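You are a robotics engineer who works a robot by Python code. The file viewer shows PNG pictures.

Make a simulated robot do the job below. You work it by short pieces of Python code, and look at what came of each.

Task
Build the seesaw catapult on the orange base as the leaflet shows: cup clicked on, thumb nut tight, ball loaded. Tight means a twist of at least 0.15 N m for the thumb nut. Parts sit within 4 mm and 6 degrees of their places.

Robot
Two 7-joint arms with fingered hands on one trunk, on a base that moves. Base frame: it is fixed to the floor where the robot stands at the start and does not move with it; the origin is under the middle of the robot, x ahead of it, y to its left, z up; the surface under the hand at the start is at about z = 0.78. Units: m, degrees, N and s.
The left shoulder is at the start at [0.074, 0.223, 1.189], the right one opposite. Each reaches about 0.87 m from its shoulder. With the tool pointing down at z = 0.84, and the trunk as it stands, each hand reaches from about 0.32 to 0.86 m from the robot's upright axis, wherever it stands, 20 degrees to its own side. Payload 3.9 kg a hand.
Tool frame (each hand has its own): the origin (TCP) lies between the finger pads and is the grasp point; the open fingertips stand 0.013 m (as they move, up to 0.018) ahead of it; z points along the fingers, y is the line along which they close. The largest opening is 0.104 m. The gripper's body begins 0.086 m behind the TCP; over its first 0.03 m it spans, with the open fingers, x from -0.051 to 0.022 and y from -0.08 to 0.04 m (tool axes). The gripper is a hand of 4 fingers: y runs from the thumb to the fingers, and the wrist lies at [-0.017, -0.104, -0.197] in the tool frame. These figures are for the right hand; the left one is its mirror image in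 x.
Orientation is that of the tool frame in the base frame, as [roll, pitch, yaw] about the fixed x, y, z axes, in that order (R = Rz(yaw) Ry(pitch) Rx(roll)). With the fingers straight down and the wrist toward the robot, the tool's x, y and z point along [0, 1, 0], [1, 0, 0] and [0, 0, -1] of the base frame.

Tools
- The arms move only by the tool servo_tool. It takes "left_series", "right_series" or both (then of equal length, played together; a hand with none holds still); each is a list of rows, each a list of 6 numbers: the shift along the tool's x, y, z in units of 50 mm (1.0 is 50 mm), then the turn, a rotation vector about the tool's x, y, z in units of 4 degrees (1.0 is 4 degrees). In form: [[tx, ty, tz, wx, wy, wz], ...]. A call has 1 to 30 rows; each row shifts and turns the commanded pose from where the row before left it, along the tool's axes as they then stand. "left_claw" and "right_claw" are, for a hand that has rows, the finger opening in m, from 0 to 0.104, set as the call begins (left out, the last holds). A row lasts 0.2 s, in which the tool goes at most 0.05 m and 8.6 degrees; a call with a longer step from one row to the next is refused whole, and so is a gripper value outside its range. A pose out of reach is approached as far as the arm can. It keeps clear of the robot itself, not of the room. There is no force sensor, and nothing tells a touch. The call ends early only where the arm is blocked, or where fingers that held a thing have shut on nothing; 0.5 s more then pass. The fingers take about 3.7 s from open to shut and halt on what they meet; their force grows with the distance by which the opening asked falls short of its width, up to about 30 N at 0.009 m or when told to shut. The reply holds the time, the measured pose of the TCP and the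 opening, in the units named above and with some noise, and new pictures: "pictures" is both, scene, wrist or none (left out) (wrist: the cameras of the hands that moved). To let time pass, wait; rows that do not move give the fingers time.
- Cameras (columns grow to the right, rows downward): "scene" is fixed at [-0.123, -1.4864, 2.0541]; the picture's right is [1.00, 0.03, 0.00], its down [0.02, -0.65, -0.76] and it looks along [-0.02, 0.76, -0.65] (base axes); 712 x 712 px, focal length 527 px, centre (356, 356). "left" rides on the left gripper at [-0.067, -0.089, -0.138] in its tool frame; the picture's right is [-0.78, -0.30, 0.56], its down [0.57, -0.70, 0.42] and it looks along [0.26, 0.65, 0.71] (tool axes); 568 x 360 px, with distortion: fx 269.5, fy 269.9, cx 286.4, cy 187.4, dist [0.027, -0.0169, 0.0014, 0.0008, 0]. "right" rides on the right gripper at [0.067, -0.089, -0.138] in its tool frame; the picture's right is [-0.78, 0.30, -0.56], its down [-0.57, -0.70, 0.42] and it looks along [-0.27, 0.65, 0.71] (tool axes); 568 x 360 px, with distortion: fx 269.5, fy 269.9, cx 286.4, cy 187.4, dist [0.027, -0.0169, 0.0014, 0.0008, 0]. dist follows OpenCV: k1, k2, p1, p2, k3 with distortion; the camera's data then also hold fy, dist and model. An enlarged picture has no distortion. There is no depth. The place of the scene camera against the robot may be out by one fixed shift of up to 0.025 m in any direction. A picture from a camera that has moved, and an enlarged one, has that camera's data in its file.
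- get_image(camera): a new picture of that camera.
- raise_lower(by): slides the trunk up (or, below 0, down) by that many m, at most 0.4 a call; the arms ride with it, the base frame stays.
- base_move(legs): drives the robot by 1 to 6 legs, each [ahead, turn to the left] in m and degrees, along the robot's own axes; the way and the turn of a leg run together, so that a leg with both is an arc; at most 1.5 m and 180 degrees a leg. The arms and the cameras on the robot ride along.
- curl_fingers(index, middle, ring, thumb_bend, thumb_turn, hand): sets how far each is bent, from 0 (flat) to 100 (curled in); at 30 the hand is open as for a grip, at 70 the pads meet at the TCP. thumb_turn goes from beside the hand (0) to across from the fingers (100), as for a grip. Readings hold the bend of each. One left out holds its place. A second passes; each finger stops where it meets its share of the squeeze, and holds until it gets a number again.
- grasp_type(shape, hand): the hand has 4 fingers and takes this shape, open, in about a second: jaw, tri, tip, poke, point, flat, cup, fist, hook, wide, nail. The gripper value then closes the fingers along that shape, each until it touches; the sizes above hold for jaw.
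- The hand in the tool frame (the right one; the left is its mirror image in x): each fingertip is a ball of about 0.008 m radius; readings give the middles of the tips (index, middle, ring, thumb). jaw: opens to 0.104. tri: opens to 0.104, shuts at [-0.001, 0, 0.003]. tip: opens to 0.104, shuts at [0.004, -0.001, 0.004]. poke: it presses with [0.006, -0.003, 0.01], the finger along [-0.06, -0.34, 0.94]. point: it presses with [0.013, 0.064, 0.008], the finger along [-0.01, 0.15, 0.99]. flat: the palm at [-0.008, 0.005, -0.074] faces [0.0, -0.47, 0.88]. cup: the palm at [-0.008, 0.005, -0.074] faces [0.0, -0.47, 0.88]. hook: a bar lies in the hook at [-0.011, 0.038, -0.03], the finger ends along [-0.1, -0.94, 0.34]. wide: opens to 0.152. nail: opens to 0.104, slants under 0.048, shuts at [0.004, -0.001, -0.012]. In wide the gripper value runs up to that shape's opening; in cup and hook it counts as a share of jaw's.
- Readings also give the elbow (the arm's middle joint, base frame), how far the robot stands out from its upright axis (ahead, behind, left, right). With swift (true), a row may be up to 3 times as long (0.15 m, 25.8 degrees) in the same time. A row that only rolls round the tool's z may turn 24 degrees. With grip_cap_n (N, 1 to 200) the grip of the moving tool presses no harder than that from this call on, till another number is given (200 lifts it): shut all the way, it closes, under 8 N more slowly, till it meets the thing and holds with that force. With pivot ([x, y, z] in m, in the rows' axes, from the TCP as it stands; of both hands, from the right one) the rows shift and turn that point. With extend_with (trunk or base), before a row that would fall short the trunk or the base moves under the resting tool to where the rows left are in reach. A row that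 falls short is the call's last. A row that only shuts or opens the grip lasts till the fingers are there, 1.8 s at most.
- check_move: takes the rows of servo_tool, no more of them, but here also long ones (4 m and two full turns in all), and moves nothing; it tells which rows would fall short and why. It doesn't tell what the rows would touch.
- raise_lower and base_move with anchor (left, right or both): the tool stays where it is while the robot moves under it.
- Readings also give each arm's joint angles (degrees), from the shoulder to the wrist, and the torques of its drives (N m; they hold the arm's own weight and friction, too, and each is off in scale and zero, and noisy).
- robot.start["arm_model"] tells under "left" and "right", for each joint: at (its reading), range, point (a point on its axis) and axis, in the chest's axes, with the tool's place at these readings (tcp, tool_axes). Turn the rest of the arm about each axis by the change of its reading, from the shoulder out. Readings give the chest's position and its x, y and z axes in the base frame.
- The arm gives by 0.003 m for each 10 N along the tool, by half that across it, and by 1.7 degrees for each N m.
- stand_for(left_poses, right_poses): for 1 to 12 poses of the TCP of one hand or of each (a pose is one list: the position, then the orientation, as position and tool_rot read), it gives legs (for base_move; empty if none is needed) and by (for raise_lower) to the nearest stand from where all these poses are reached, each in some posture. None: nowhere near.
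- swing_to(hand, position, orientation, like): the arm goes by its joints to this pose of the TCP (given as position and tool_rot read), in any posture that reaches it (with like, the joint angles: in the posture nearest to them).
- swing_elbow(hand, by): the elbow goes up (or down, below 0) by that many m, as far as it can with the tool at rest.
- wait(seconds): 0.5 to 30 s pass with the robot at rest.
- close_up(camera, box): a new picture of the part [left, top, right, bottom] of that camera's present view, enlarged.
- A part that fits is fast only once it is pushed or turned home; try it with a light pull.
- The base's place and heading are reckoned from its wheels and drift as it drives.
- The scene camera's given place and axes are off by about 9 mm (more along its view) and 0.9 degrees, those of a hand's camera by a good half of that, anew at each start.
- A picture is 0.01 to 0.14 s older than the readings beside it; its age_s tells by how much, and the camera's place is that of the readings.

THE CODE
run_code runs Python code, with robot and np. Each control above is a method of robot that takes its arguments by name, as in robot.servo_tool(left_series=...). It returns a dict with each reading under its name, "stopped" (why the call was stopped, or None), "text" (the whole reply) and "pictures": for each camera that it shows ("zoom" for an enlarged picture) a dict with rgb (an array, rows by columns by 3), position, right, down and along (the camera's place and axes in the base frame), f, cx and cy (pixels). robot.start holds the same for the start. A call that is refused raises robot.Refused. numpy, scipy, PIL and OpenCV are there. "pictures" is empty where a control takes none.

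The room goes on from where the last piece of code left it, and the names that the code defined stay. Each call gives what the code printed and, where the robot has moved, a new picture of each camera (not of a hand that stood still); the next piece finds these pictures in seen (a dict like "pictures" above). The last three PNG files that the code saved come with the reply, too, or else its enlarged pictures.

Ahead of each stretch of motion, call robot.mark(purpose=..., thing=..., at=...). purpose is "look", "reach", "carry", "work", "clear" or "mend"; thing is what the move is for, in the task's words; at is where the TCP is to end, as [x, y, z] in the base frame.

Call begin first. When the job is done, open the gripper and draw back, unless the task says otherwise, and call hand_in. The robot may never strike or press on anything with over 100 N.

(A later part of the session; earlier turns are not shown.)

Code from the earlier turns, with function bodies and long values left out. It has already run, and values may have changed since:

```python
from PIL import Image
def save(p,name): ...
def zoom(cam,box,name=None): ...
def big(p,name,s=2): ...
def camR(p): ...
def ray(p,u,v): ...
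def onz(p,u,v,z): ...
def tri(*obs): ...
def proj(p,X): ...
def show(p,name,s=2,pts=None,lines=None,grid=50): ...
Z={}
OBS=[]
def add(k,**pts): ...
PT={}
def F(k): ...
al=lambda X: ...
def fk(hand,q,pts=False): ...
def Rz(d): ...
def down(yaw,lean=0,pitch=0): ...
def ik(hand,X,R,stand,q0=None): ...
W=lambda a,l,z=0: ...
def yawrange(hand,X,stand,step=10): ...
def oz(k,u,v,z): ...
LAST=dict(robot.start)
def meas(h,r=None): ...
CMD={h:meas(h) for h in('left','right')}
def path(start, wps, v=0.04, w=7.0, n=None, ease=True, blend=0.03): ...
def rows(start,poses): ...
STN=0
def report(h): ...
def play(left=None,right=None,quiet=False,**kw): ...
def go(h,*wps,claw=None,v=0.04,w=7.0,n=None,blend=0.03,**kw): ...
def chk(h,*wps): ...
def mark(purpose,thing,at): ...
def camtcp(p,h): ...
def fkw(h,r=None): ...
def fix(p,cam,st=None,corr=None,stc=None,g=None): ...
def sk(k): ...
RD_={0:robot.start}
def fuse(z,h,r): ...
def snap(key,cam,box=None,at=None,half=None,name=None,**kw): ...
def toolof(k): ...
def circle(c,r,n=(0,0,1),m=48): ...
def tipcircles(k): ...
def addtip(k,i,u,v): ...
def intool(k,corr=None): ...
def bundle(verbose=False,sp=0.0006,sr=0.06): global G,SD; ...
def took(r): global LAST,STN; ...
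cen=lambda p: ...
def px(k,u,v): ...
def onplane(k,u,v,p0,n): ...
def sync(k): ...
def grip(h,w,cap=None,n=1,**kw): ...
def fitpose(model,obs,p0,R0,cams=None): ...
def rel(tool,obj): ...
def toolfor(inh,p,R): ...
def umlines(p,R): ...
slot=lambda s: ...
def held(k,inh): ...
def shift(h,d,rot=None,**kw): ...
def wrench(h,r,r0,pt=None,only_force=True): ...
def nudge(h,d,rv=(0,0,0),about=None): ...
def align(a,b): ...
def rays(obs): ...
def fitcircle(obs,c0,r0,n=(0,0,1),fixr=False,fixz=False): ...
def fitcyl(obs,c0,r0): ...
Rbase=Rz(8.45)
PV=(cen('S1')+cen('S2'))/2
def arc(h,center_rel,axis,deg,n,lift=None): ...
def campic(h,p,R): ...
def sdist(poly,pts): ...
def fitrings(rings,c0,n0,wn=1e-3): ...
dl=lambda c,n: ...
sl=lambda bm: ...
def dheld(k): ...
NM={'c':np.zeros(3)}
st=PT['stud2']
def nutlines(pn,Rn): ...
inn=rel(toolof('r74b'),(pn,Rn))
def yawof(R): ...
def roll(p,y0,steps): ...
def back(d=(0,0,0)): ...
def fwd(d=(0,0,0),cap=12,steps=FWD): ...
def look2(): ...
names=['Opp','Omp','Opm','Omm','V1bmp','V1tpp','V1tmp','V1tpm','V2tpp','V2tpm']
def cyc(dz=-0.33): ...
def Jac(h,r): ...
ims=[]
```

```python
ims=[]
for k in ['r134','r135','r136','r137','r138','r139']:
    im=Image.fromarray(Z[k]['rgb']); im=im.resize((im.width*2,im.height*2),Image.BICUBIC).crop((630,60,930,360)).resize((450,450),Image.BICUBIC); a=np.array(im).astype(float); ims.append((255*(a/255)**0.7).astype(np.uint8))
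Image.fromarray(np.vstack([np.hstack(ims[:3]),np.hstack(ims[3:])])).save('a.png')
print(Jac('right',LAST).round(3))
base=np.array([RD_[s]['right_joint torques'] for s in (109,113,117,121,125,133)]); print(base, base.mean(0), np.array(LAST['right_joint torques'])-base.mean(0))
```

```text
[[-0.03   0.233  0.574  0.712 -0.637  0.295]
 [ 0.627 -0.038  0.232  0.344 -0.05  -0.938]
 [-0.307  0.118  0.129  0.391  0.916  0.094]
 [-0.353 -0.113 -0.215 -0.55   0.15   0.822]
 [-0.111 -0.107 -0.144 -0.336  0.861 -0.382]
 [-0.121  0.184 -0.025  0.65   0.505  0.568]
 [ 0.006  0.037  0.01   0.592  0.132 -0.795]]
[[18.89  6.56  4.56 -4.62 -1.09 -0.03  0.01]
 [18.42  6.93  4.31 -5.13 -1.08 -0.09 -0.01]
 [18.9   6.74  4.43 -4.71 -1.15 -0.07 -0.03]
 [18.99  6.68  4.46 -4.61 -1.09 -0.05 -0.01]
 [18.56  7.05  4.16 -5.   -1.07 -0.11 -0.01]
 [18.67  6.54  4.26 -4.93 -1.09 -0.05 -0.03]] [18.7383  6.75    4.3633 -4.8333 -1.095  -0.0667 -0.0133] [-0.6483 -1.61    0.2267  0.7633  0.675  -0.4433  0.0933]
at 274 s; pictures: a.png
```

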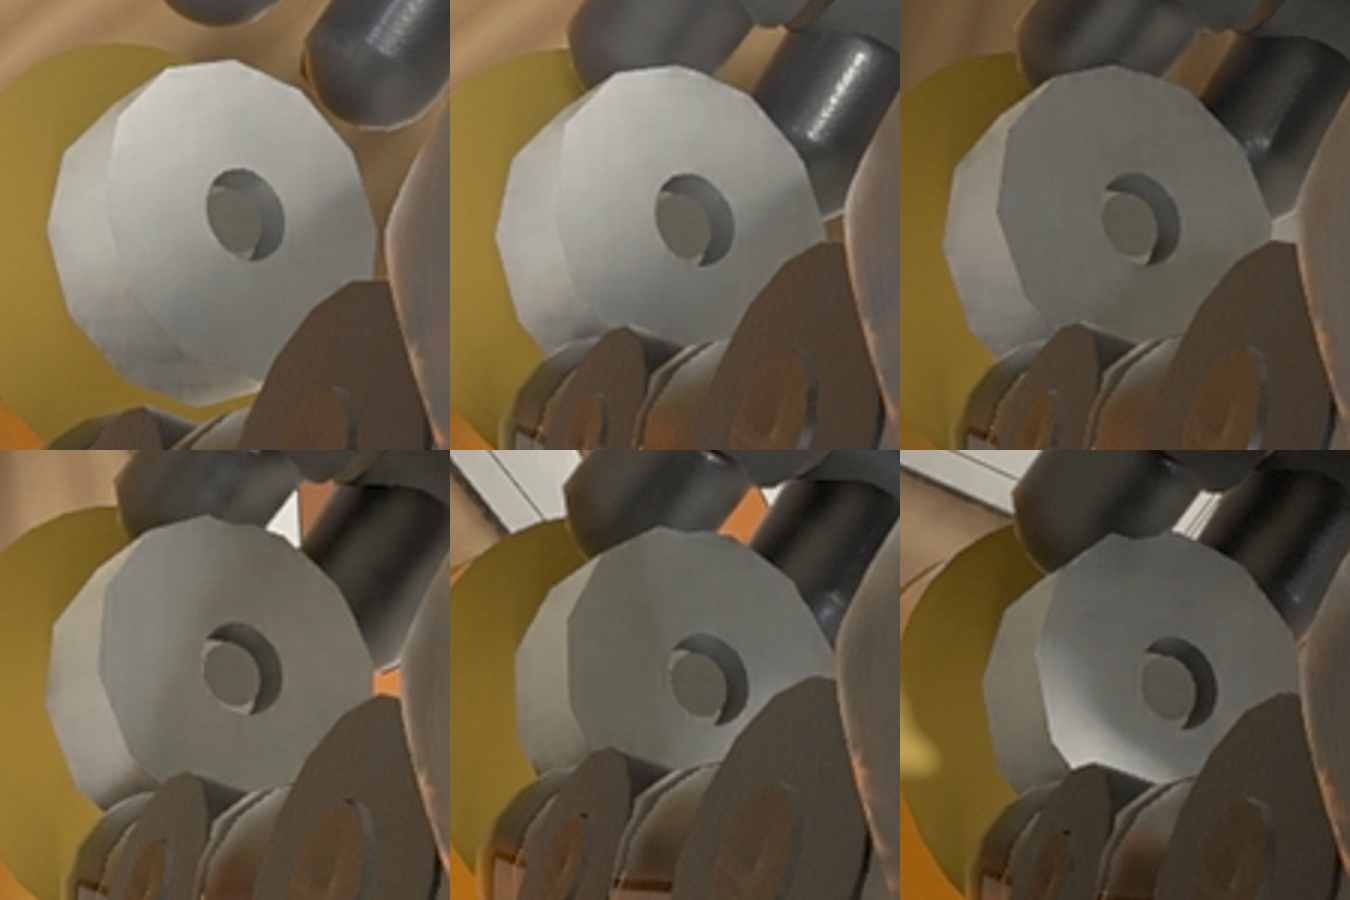

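```python
TT=[LAST['right_joint torques']]
for i in range(4):
    r=robot.wait(seconds=0.5); TT.append(r['right_joint torques'])
took(r); TT=np.array(TT); print(TT, TT.mean(0), r['right_fingertips'])
S=[81,85,89,93,97,101,105,109,113,117,121,125,133]
Q=np.array([RD_[s]['right_joint angles'][2] for s in S]); B=np.array([RD_[s]['right_joint torques'] for s in S])
A=np.c_[np.ones(len(Q)),Q-r['right_joint angles'][2]]; co=np.linalg.lstsq(A,B,rcond=None)[0]; print(co[0],(B-A@co).std(0))
def wr(J,d,sig,prior=[10,10,10,.1,.1,1]):
    A=np.vstack([J/np.array(sig)[:,None],np.diag(1/np.array(prior))]); b=np.r_[d/np.array(sig),np.zeros(6)]
    x=np.linalg.lstsq(A,b,rcond=None)[0]; return x.round(3),np.sqrt(np.diag(np.linalg.inv(A.T@A))).round(3),(J@x-d).round(2)
d=TT.mean(0)-co[0]; print(d)
print(wr(Jac('right',r),d,[.5,.5,.3,.3,.07,.07,.02]))
for s in [84,88,92,96,100,104,108,112,116,120,124,132]:
    print(s,wr(Jac('right',RD_[s]),np.array(RD_[s]['right_joint torques'])-co[0]-co[1]*(RD_[s]['right_joint angles'][2]-r['right_joint angles'][2]),[.6,.6,.35,.35,.08,.08,.03])[0])
```

```text
[[18.09  5.14  4.59 -4.07 -0.42 -0.51  0.08]
 [17.85  5.35  4.74 -4.24 -0.45 -0.43  0.08]
 [18.09  5.62  4.74 -4.29 -0.52 -0.38  0.1 ]
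 [18.05  5.98  4.83 -3.82 -0.45 -0.28  0.12]
 [17.96  5.62  4.76 -3.98 -0.48 -0.3   0.11]] [18.008  5.542  4.732 -4.08  -0.464 -0.38   0.098] [[0.0085, 0.0147, 0.0047], [-0.0109, 0.0186, 0.0034], [-0.03, -0.0042, -0.0644], [-0.001, -0.0214, 0.0028]]
[18.7634  6.7031  4.4515 -4.7395 -1.0995 -0.0704 -0.0175] [0.2079 0.1538 0.1658 0.1706 0.0221 0.0274 0.0177]
[-0.7554 -1.1611  0.2805  0.6595  0.6355 -0.3096  0.1155]
(array([-1.968, -2.201, -0.394, -0.008,  0.01 , -0.271]), array([0.563, 0.663, 0.719, 0.099, 0.084, 0.06 ]), array([-0.02,  0.17, -0.  ,  0.15, -0.01,  0.  ,  0.  ]))
84 [-0.335 -0.223 -1.316  0.014 -0.041 -0.065]
88 [-0.621 -1.62  -0.097  0.019 -0.029 -0.061]
92 [-0.09  -0.234  1.676 -0.013  0.036 -0.013]
96 [-0.644 -1.154 -1.843  0.021 -0.026 -0.043]
100 [-0.163 -0.164 -0.39  -0.011  0.018 -0.06 ]
104 [ 0.132  0.349 -0.747 -0.009  0.005  0.001]
108 [-0.26  -0.469  0.971 -0.003  0.014 -0.035]
112 [-0.085  0.269  1.878 -0.002 -0.038 -0.016]
116 [ 0.324 -1.401 -0.889  0.011 -0.019  0.   ]
120 [-0.685 -0.921 -0.412 -0.001 -0.026 -0.004]
124 [ 0.528  0.794 -0.13   0.002 -0.036  0.091]
132 [-0.854 -1.247  1.818  0.014 -0.005 -0.037]
at 276 s; pictures: scene
```

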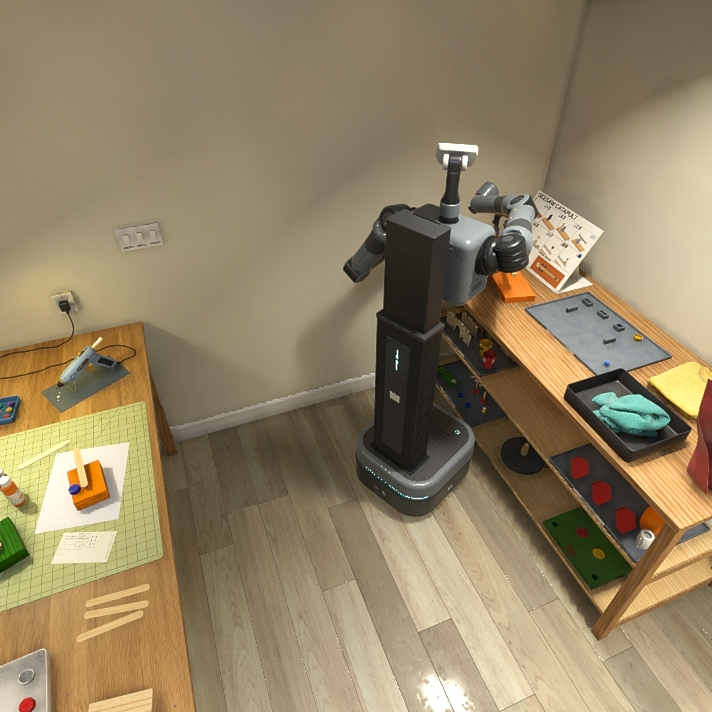

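```python
p,R=CMD['right']; P=roll(p+np.array([0.0003,0.0003,0]),yawof(R),[0,-1.5,-2.5,-2.5,-1.5])
print(robot.check_move(right_series=rows(CMD['right'],P))['text'])
r=play(right=P,right_claw=0.0,grip_cap_n=30); print(r['right_fingertips'])
TT=[r['right_joint torques']]
for i in range(2):
    r=robot.wait(seconds=0.5); TT.append(r['right_joint torques'])
took(r); TT2=np.array(TT); print(TT2,TT2.mean(0))
look2()
snap('l%dw'%STN,'left',box=[190,40,410,180],name='c.png',pts=[PT[n] for n in names])
```

```text
every row is in reach
right fingertips at the last pose, as now bent (base frame): [[0.461, 0.626, 0.938], [0.466, 0.607, 0.939], [0.445, 0.587, 1.007], [0.426, 0.615, 0.94]]
[141] t=277.3 right p=[0.4474 0.6189 0.943 ] err_mm=[-2.1 -0.6  0.4] err_deg=[ 0.11 -0.09  0.5 ] open=0.0147 stop=None
    q=[98.6, -5.2, -102.1, 40.0, 79.2, -82.8, 111.6] tau=[17.27, 5.73, 3.18, -4.14, -0.47, -0.95, -0.07]
[[0.0077, 0.0117, 0.0041], [-0.0109, 0.0186, 0.0034], [-0.03, -0.0042, -0.0644], [0.0036, -0.0186, 0.0029]]
[[17.27  5.73  3.18 -4.14 -0.47 -0.95 -0.07]
 [17.35  5.74  3.07 -4.22 -0.47 -1.04 -0.09]
 [17.3   6.04  3.01 -4.34 -0.6  -0.97 -0.07]] [17.3067  5.8367  3.0867 -4.2333 -0.5133 -0.9867 -0.0767]
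tool-st [0.9882 1.0332 1.3064]
at 279 s; pictures: scene, right, a.png, b.png, c.png
```

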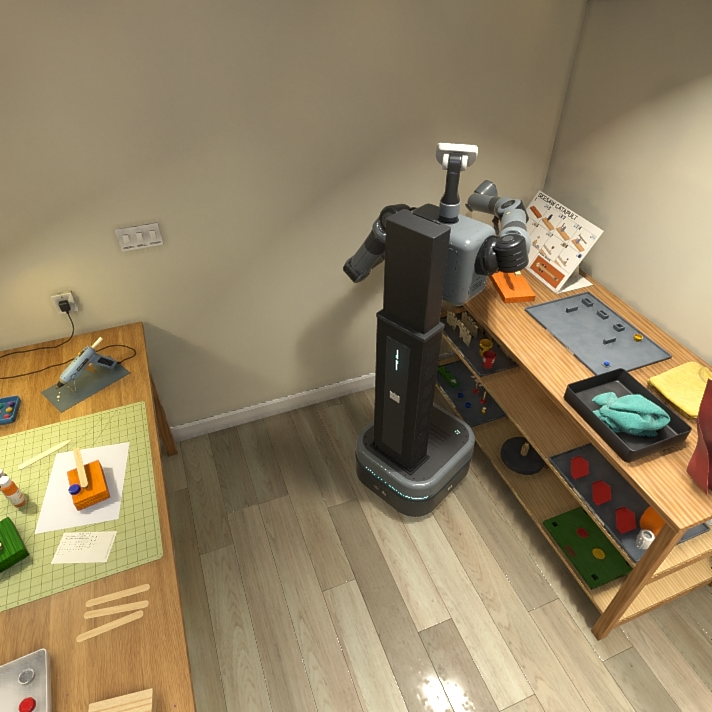

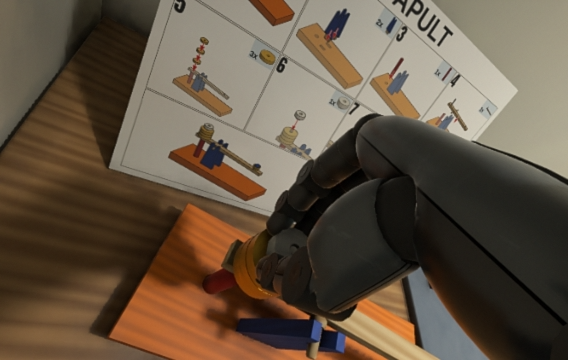

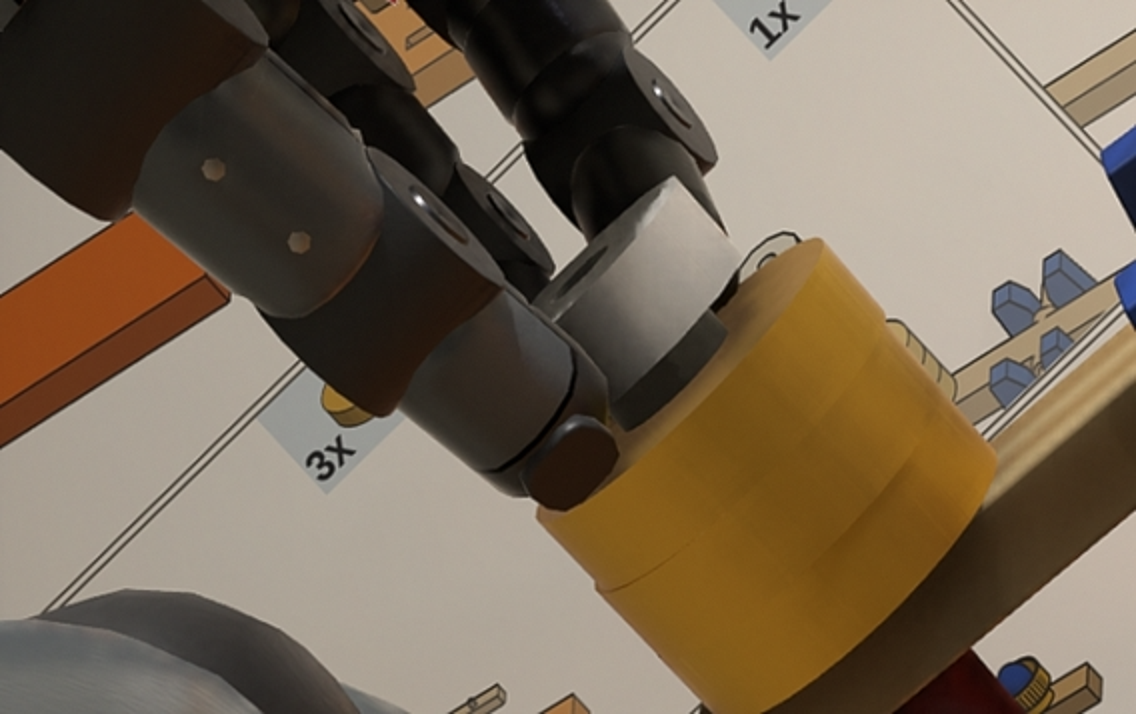

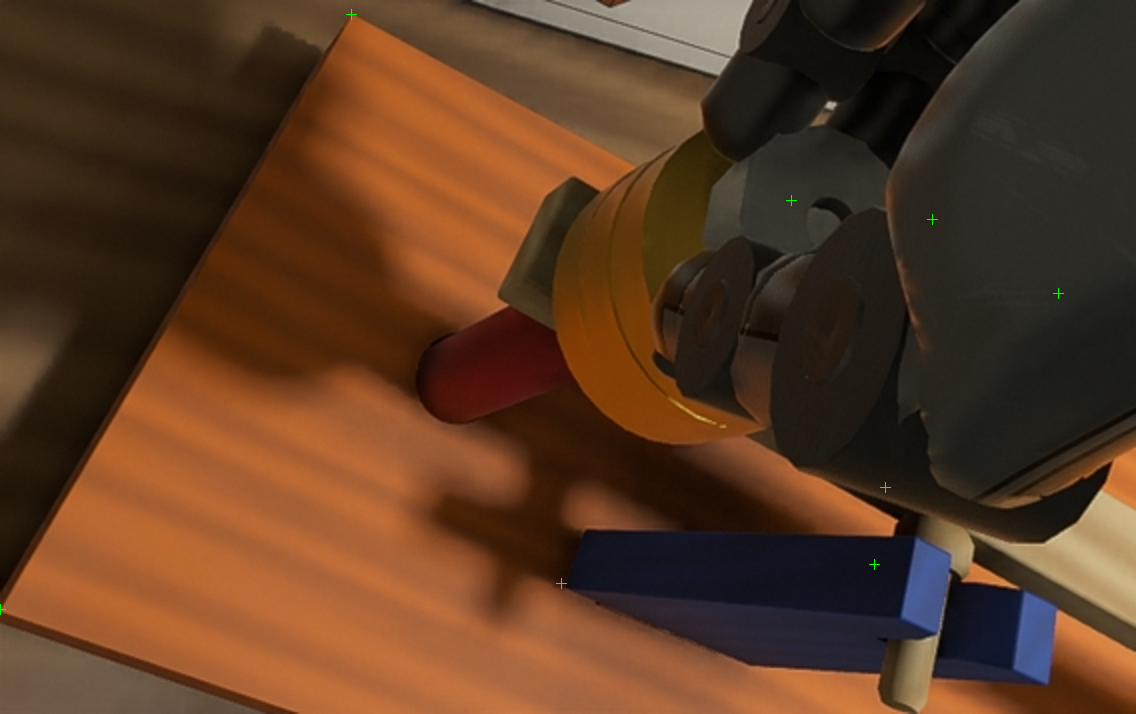

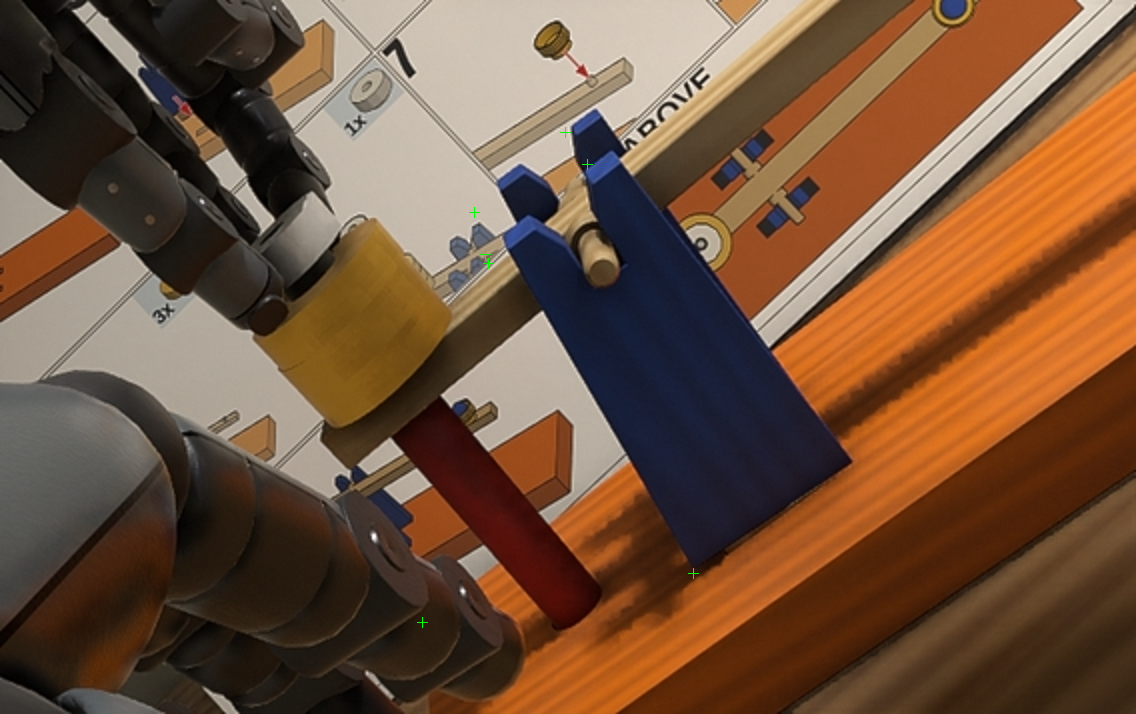

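```python
r=grip('right',0.040)
TT=[r['right_joint torques']]
r=robot.wait(seconds=0.5); TT.append(r['right_joint torques']); took(r)
d=TT2.mean(0)-np.mean(TT,0); print(d); print(wr(Jac('right',r),d,[.5,.5,.3,.3,.07,.07,.025]))
look2()
snap('l%dw'%STN,'left',box=[190,40,410,180],name='c.png',pts=[PT[n] for n in names])
```

```text
[143] t=280.1 right p=[0.4481 0.6177 0.9435] err_mm=[-1.4 -1.8  0.9] err_deg=[0.1  0.01 0.1 ] open=0.0428 stop=None
    q=[98.6, -5.2, -102.0, 40.0, 79.3, -83.0, 111.7] tau=[18.88, 6.25, 3.29, -4.41, -1.15, -0.1, -0.03]
    tips [[0.0093, 0.0297, 0.0046], [-0.0106, 0.0284, 0.0044], [-0.0301, -0.0067, -0.0554], [-0.0004, -0.029, 0.003]]
[-1.4883 -0.4233 -0.1933  0.1817  0.6267 -0.8917 -0.0467]
(array([-0.536, -4.365, -0.568, -0.01 ,  0.011, -0.16 ]), array([0.589, 0.631, 0.737, 0.099, 0.084, 0.062]), array([ 0.1 ,  0.31, -0.07,  0.27, -0.  ,  0.  ,  0.  ]))
tool-st [1.7715 1.0907 1.2406]
at 281 s; pictures: scene, right, a.png, b.png, c.png
```

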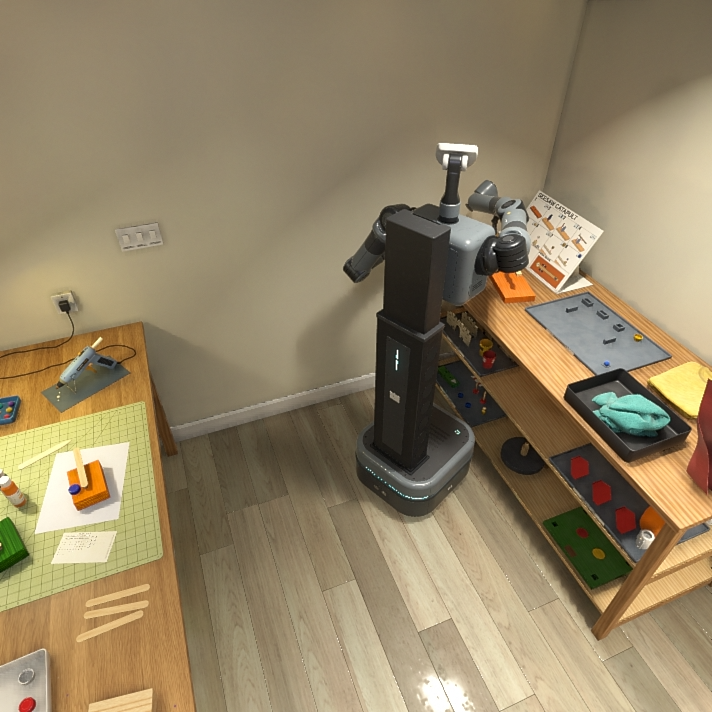

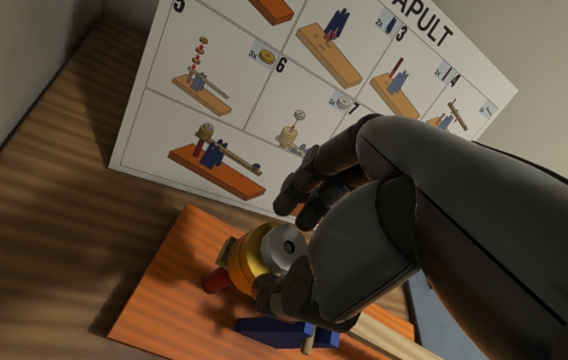

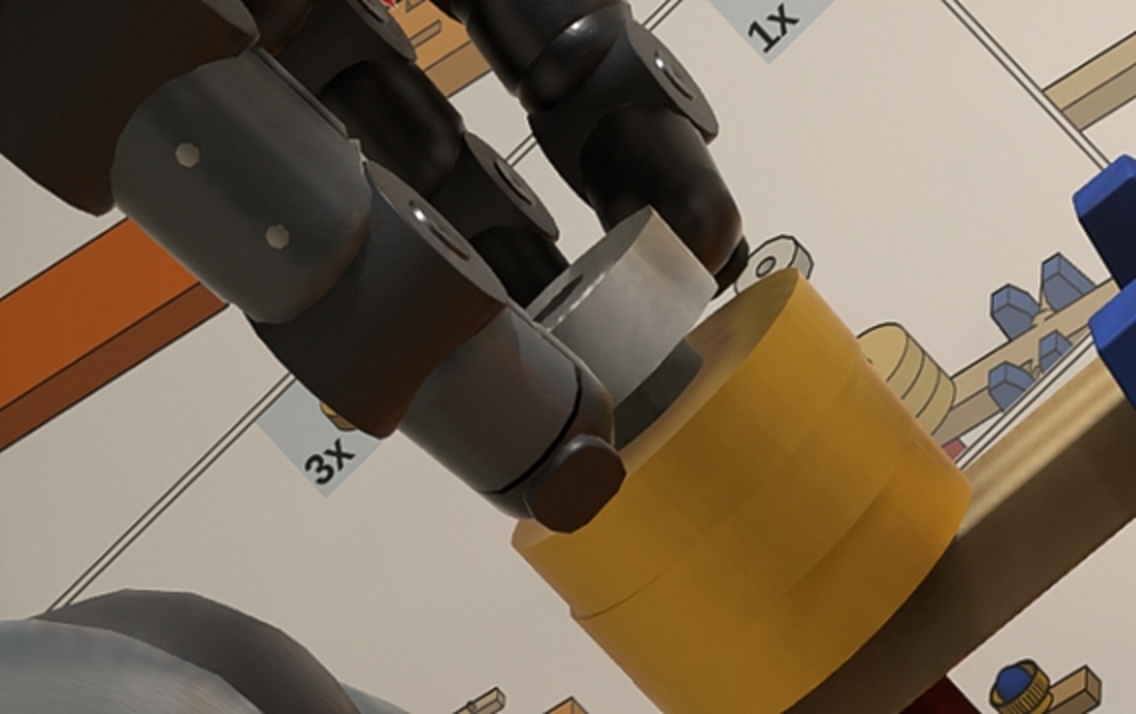

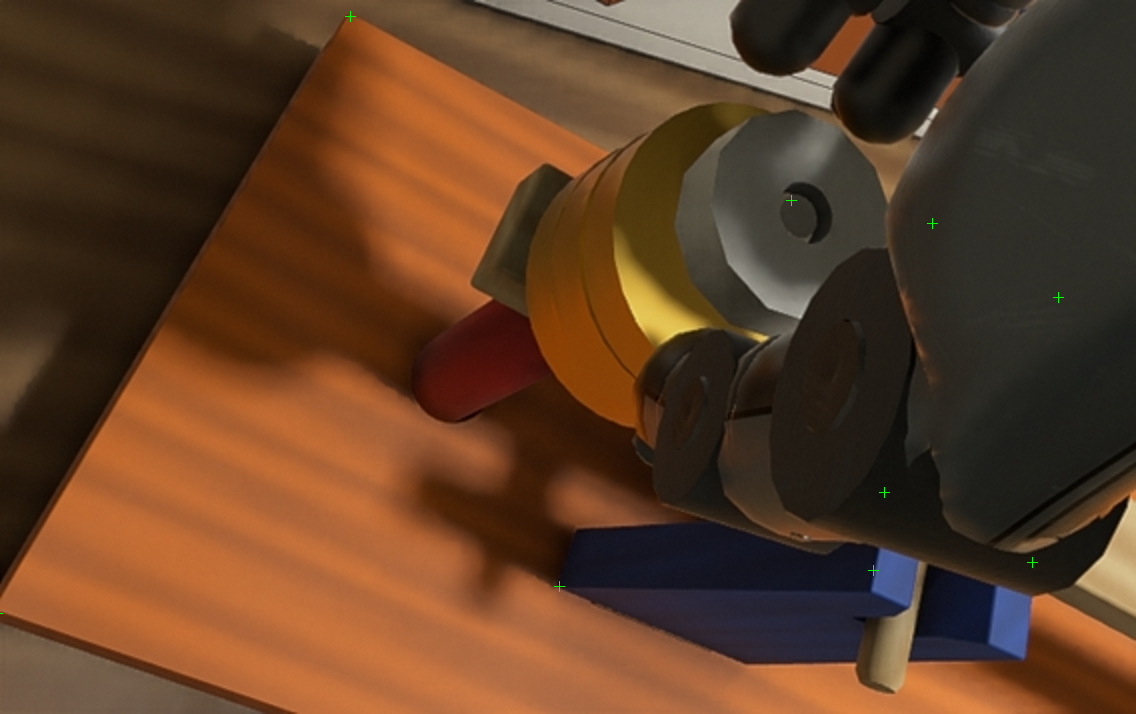

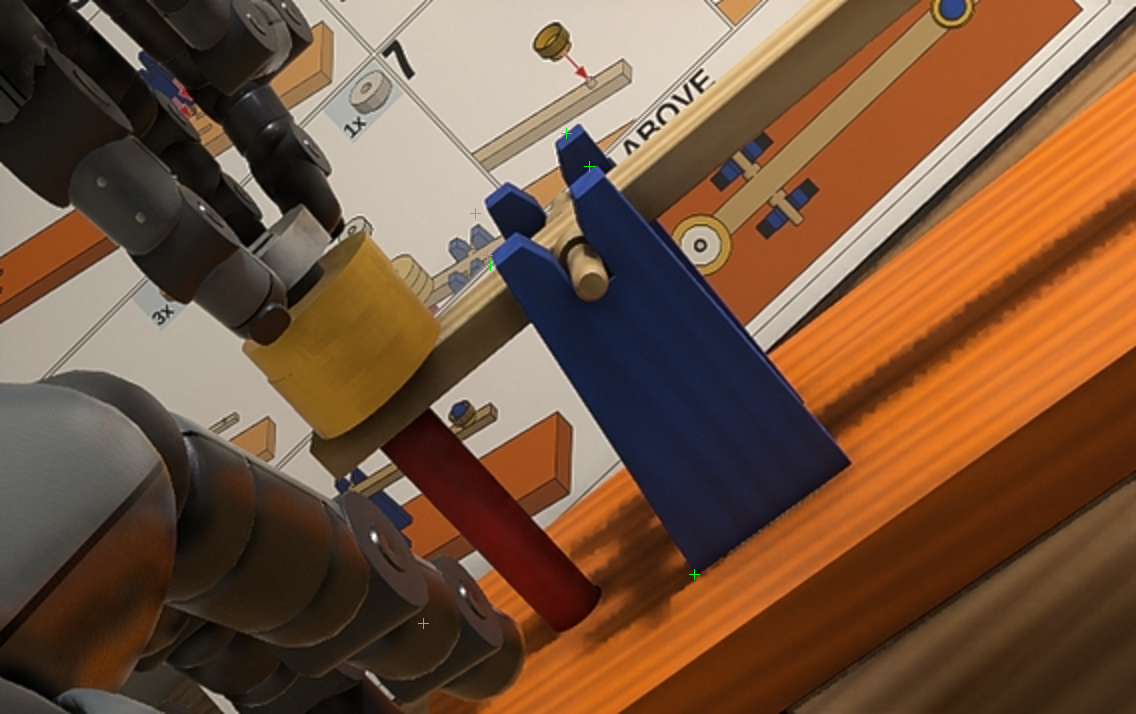

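```python
add('r144',Opp=(350,17),Omp=(-6,613)); OBS[:]=[o for o in OBS if not(o[0]=='Omp' and o[1]=='r144')]; add('r144',V1bmp=(557,588)); bundle()
X,e=tri(px('l144',558,296),px('r144',806,213)); print(X,e,(X-st)*1000, Rbase.T@(X-PV)*1000)
tp,tR=toolof('r144'); print('nut-tool base',(X-tp)*1000,'tool',tR.T@(X-tp)*1000, 'cmd-tool',(CMD['right'][0]-tp)*1000)
for k,uv in (('r139',(816,215)),('r142',(832,228)),('r132',(799,201)),('r127',(801,199))):
    p_,R_=toolof(k); print(k,R_.T@(oz(k,*uv,X[2])-p_)*1000)
NUT=X
snap('r144z','right',box=[240,214,336,274],name='a.png')
```

```text
left mm [-5.4  0.7  0.1] deg [-0.51  0.25  0.4 ] sd [0.4 0.4 0.5] [0.06 0.06 0.05]
right mm [3.6 0.  6.4] deg [ 0.35 -0.36  0.78] sd [0.3 0.3 0.5] [0.05 0.04 0.04]
scene mm [-4.1 11.5  1. ] deg [-0.12  0.02  0.48] sd [2.5 2.3 1.6] [0.05 0.06 0.05]
G [-2.5975  0.4268] -0.36879525153748527 cost 202.4 640
l1a rms 1.9 max 4.4 peg
r17b rms 2.0 max 3.9 H1bmm
r28 rms 2.9 max 4.8 H3bmm
s2 rms 1.4 max 4.2 Asp
('right', 82) [ 0.07  0.22 -0.  ] [-0.01  0.   -0.  ]
('right', 84) [ 0.06 -0.61  0.04] [0.03 0.   0.01]
('right', 144) [ 0.28 -0.15 -0.02] [ 0.01  0.01 -0.02]
[0.4483 0.615  0.9438] [0.3, 0.3] [ 2.0216 -2.0476  1.5331] [-1.1711 59.8368 51.1375]
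nut-tool base [ 0.0246 -3.028   0.0307] tool [-3.0216 -0.1959 -0.0363] cmd-tool [ 1.1879  1.3939 -1.1859]
r139 [-4.3363  0.3402  0.1873]
r142 [-7.0901 -0.2794 -0.243 ]
r132 [-0.562  -0.0932 -1.1379]
r127 [-0.9829  0.6594 -0.6431]
at 281 s; pictures: a.png
```

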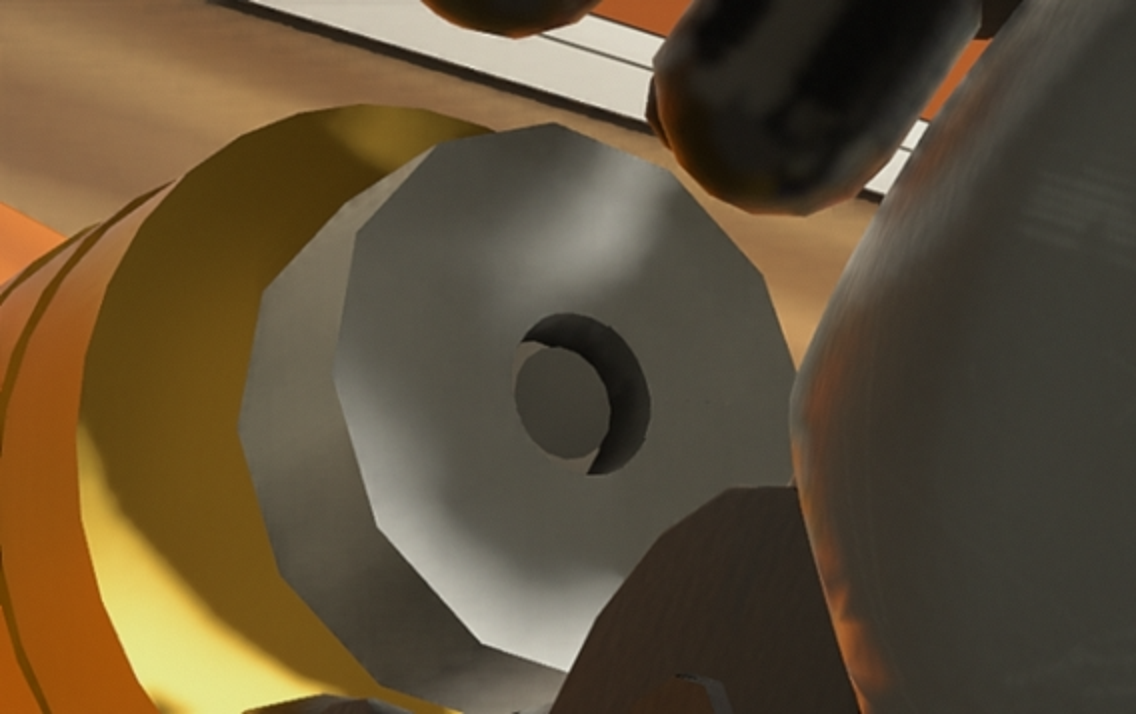

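```python
pn,Rn=fitpose(NM,{'r144z':dict(t0=(377,525),t1=(334,371),t2=(357,233),t3=(437,145),t4=(555,122),t5=(672,170),t6=(763,273),t11=(482,644),b1=(239,432),b2=(263,296),b0=(281,576)),'l144':dict(c=(558,296))},NUT,held('r144z',inn)[1])
p,R=CMD['right']; y0=yawof(R); print(y0)
r=play(right=roll(p+np.array([-0.0002,-0.0038,-0.0005]),y0,[5,12,13,8,4])); B46=r['right_joint torques']
look2(); snap('r%dz'%STN,'right',box=[240,214,336,274],name='c.png')
```

```text
fit [0.4482 0.6153 0.9439] rpy [  0.73   0.77 151.28] res [ 1.2  0.8 -2.3  3.1 -1.3  0.9  1.3 -1.1 -1.8  1.1 -1.4  1.3  0.6  1.7  1.5 -2.3  0.8 -2.4  2.3 -2.1  1.9 -0.5 -3.1  5.1]
4.001535358162222
[145] t=282.2 right p=[0.4467 0.614  0.942 ] err_mm=[-2.6 -1.7 -0.1] err_deg=[-0.21 -0.22  0.1 ] open=0.0412 stop=None
    q=[97.2, 18.1, -100.0, 73.8, 64.4, -60.8, 91.1] tau=[18.76, 5.25, 7.43, -3.36, -0.94, 0.08, -0.01]
tool-st [ 0.9786 -2.7996  1.0925]
at 282 s; pictures: scene, right, a.png, b.png, c.png
```

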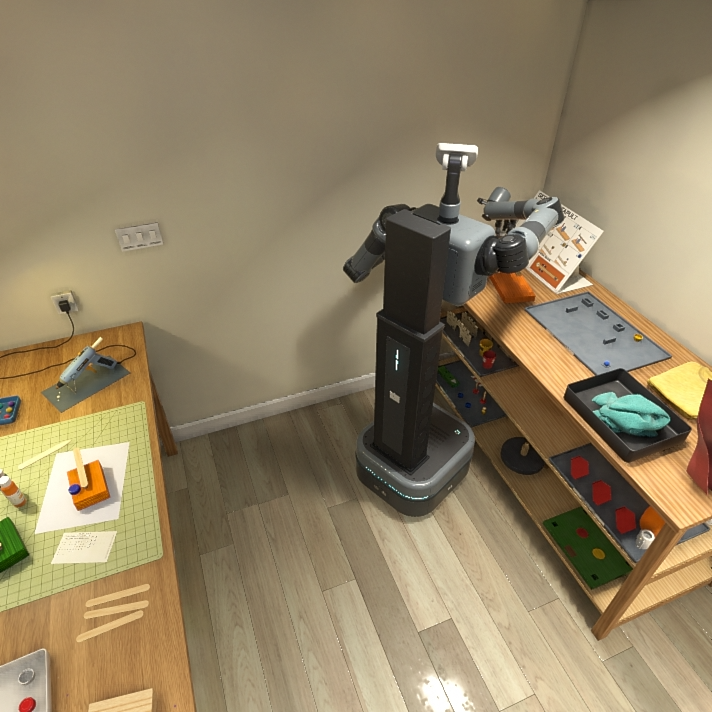

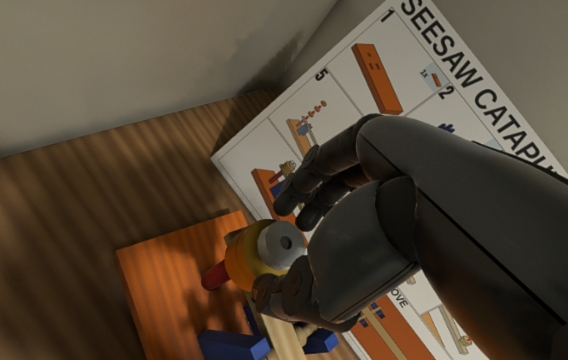

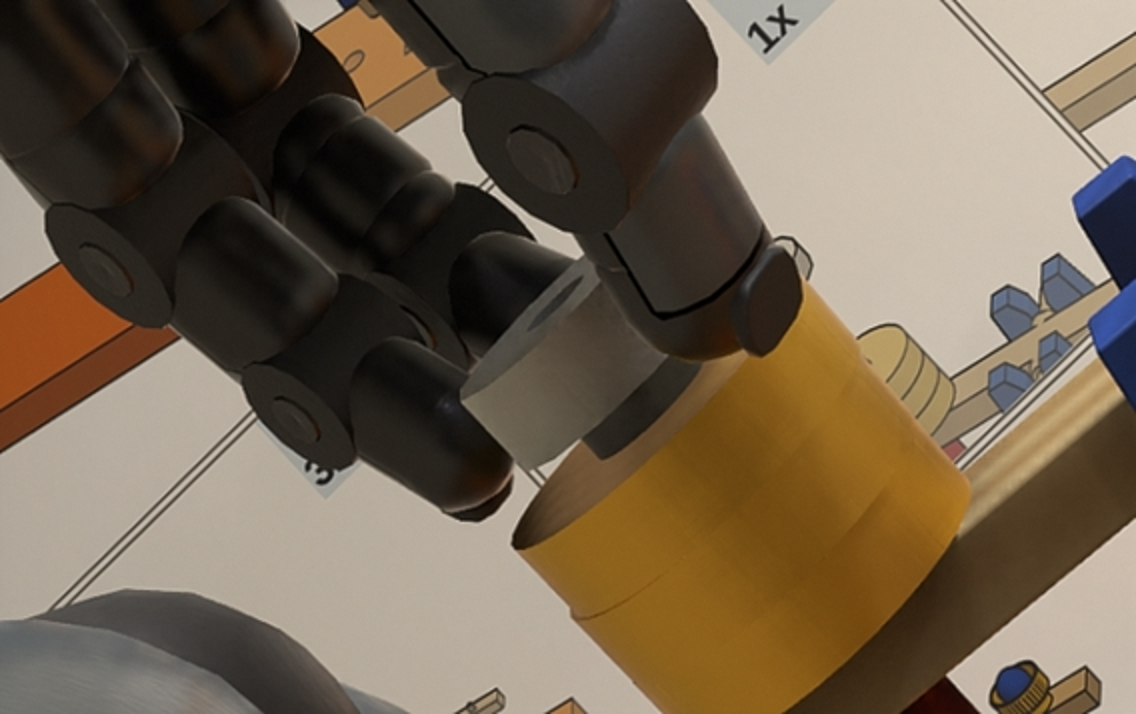

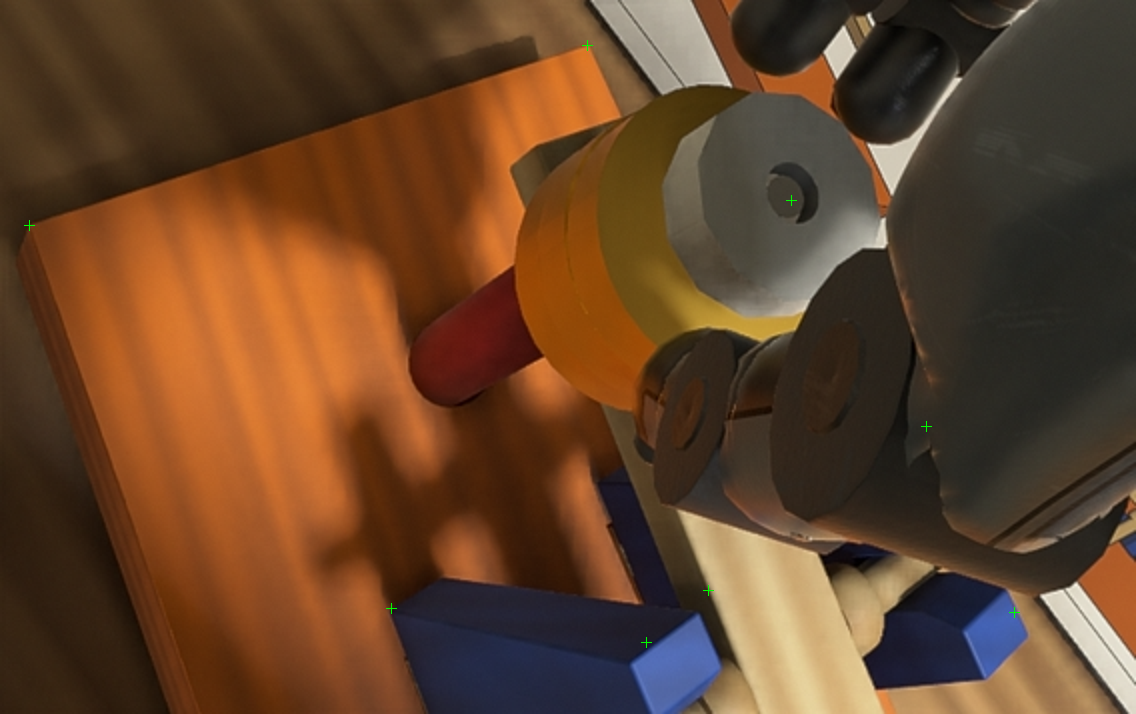

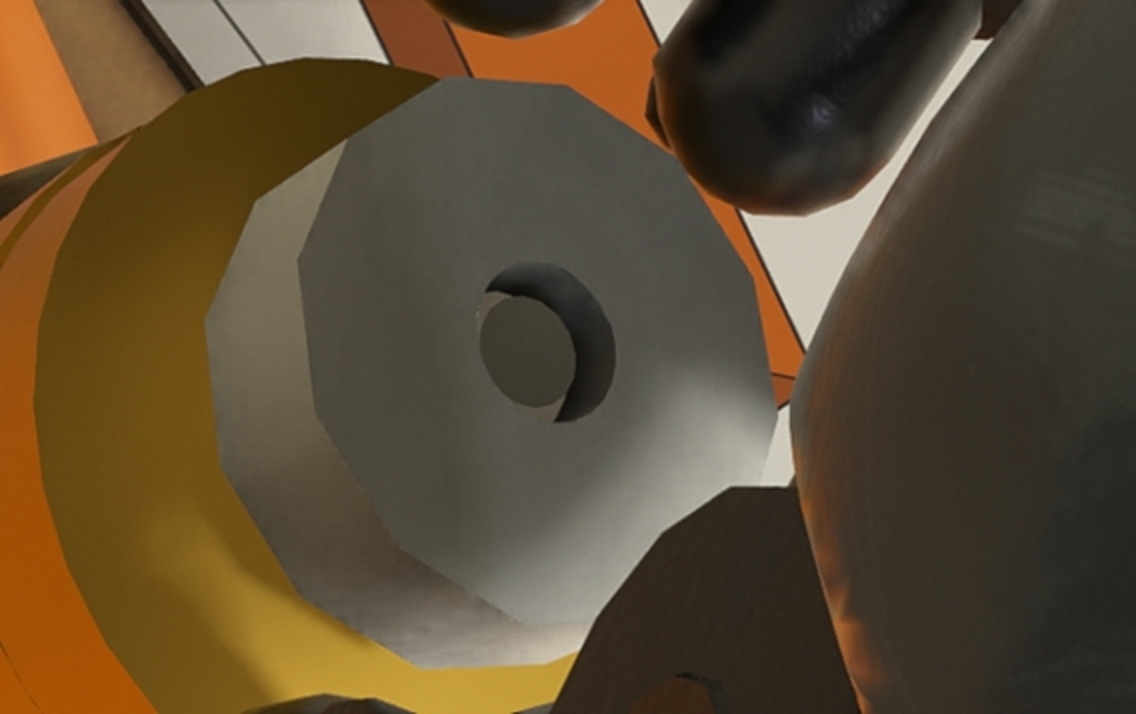

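```python
ra=grip('right',0.0,cap=20); snap('r146z','right',box=[240,214,336,274])
p,R=CMD['right']; r=play(right=roll(p,yawof(R),[-2,-4,-5,-4,-2])); print(r['right_fingertips'])
look2(); snap('r%dz'%STN,'right',box=[240,214,336,274],name='c.png'); print(Jac('right',r).round(3))
```

```text
[146] t=283.9 right p=[0.4468 0.614  0.9416] err_mm=[-2.5 -1.7 -0.5] err_deg=[-0.14 -0.   -0.  ] open=0.0209 stop=None
    q=[97.1, 18.1, -100.0, 73.8, 64.4, -60.8, 91.1] tau=[19.29, 5.92, 7.33, -3.42, -0.89, 0.07, -0.02]
    tips [[0.0085, 0.0176, 0.0037], [-0.0108, 0.0153, 0.0041], [-0.0299, -0.0066, -0.0592], [0.0002, -0.0203, 0.0026]]
[147] t=285.3 right p=[0.4482 0.6146 0.9428] err_mm=[-1.1 -1.1  0.7] err_deg=[0.17 0.1  0.4 ] open=0.0198 stop=None
    q=[97.1, 12.1, -98.7, 66.7, 66.8, -71.3, 102.3] tau=[17.3, 4.74, 6.64, -2.95, -0.38, -0.3, 0.14]
[[0.0085, 0.0176, 0.0037], [-0.0111, 0.017, 0.0051], [-0.0294, -0.0037, -0.0647], [-0.0026, -0.0206, 0.0024]]
tool-st [ 1.9182 -2.5197  0.9039]
[[-0.029  0.233  0.572  0.712 -0.637  0.296]
 [ 0.645 -0.052  0.21   0.301 -0.104 -0.948]
 [-0.277  0.164  0.257  0.569  0.817  0.091]
 [-0.408 -0.119 -0.164 -0.413  0.188  0.891]
 [-0.094 -0.112 -0.141 -0.428  0.823 -0.373]
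 [-0.151  0.162 -0.008  0.576  0.566  0.59 ]
 [-0.005  0.037  0.01   0.523  0.3   -0.798]]
at 285 s; pictures: scene, right, a.png, b.png, c.png
```

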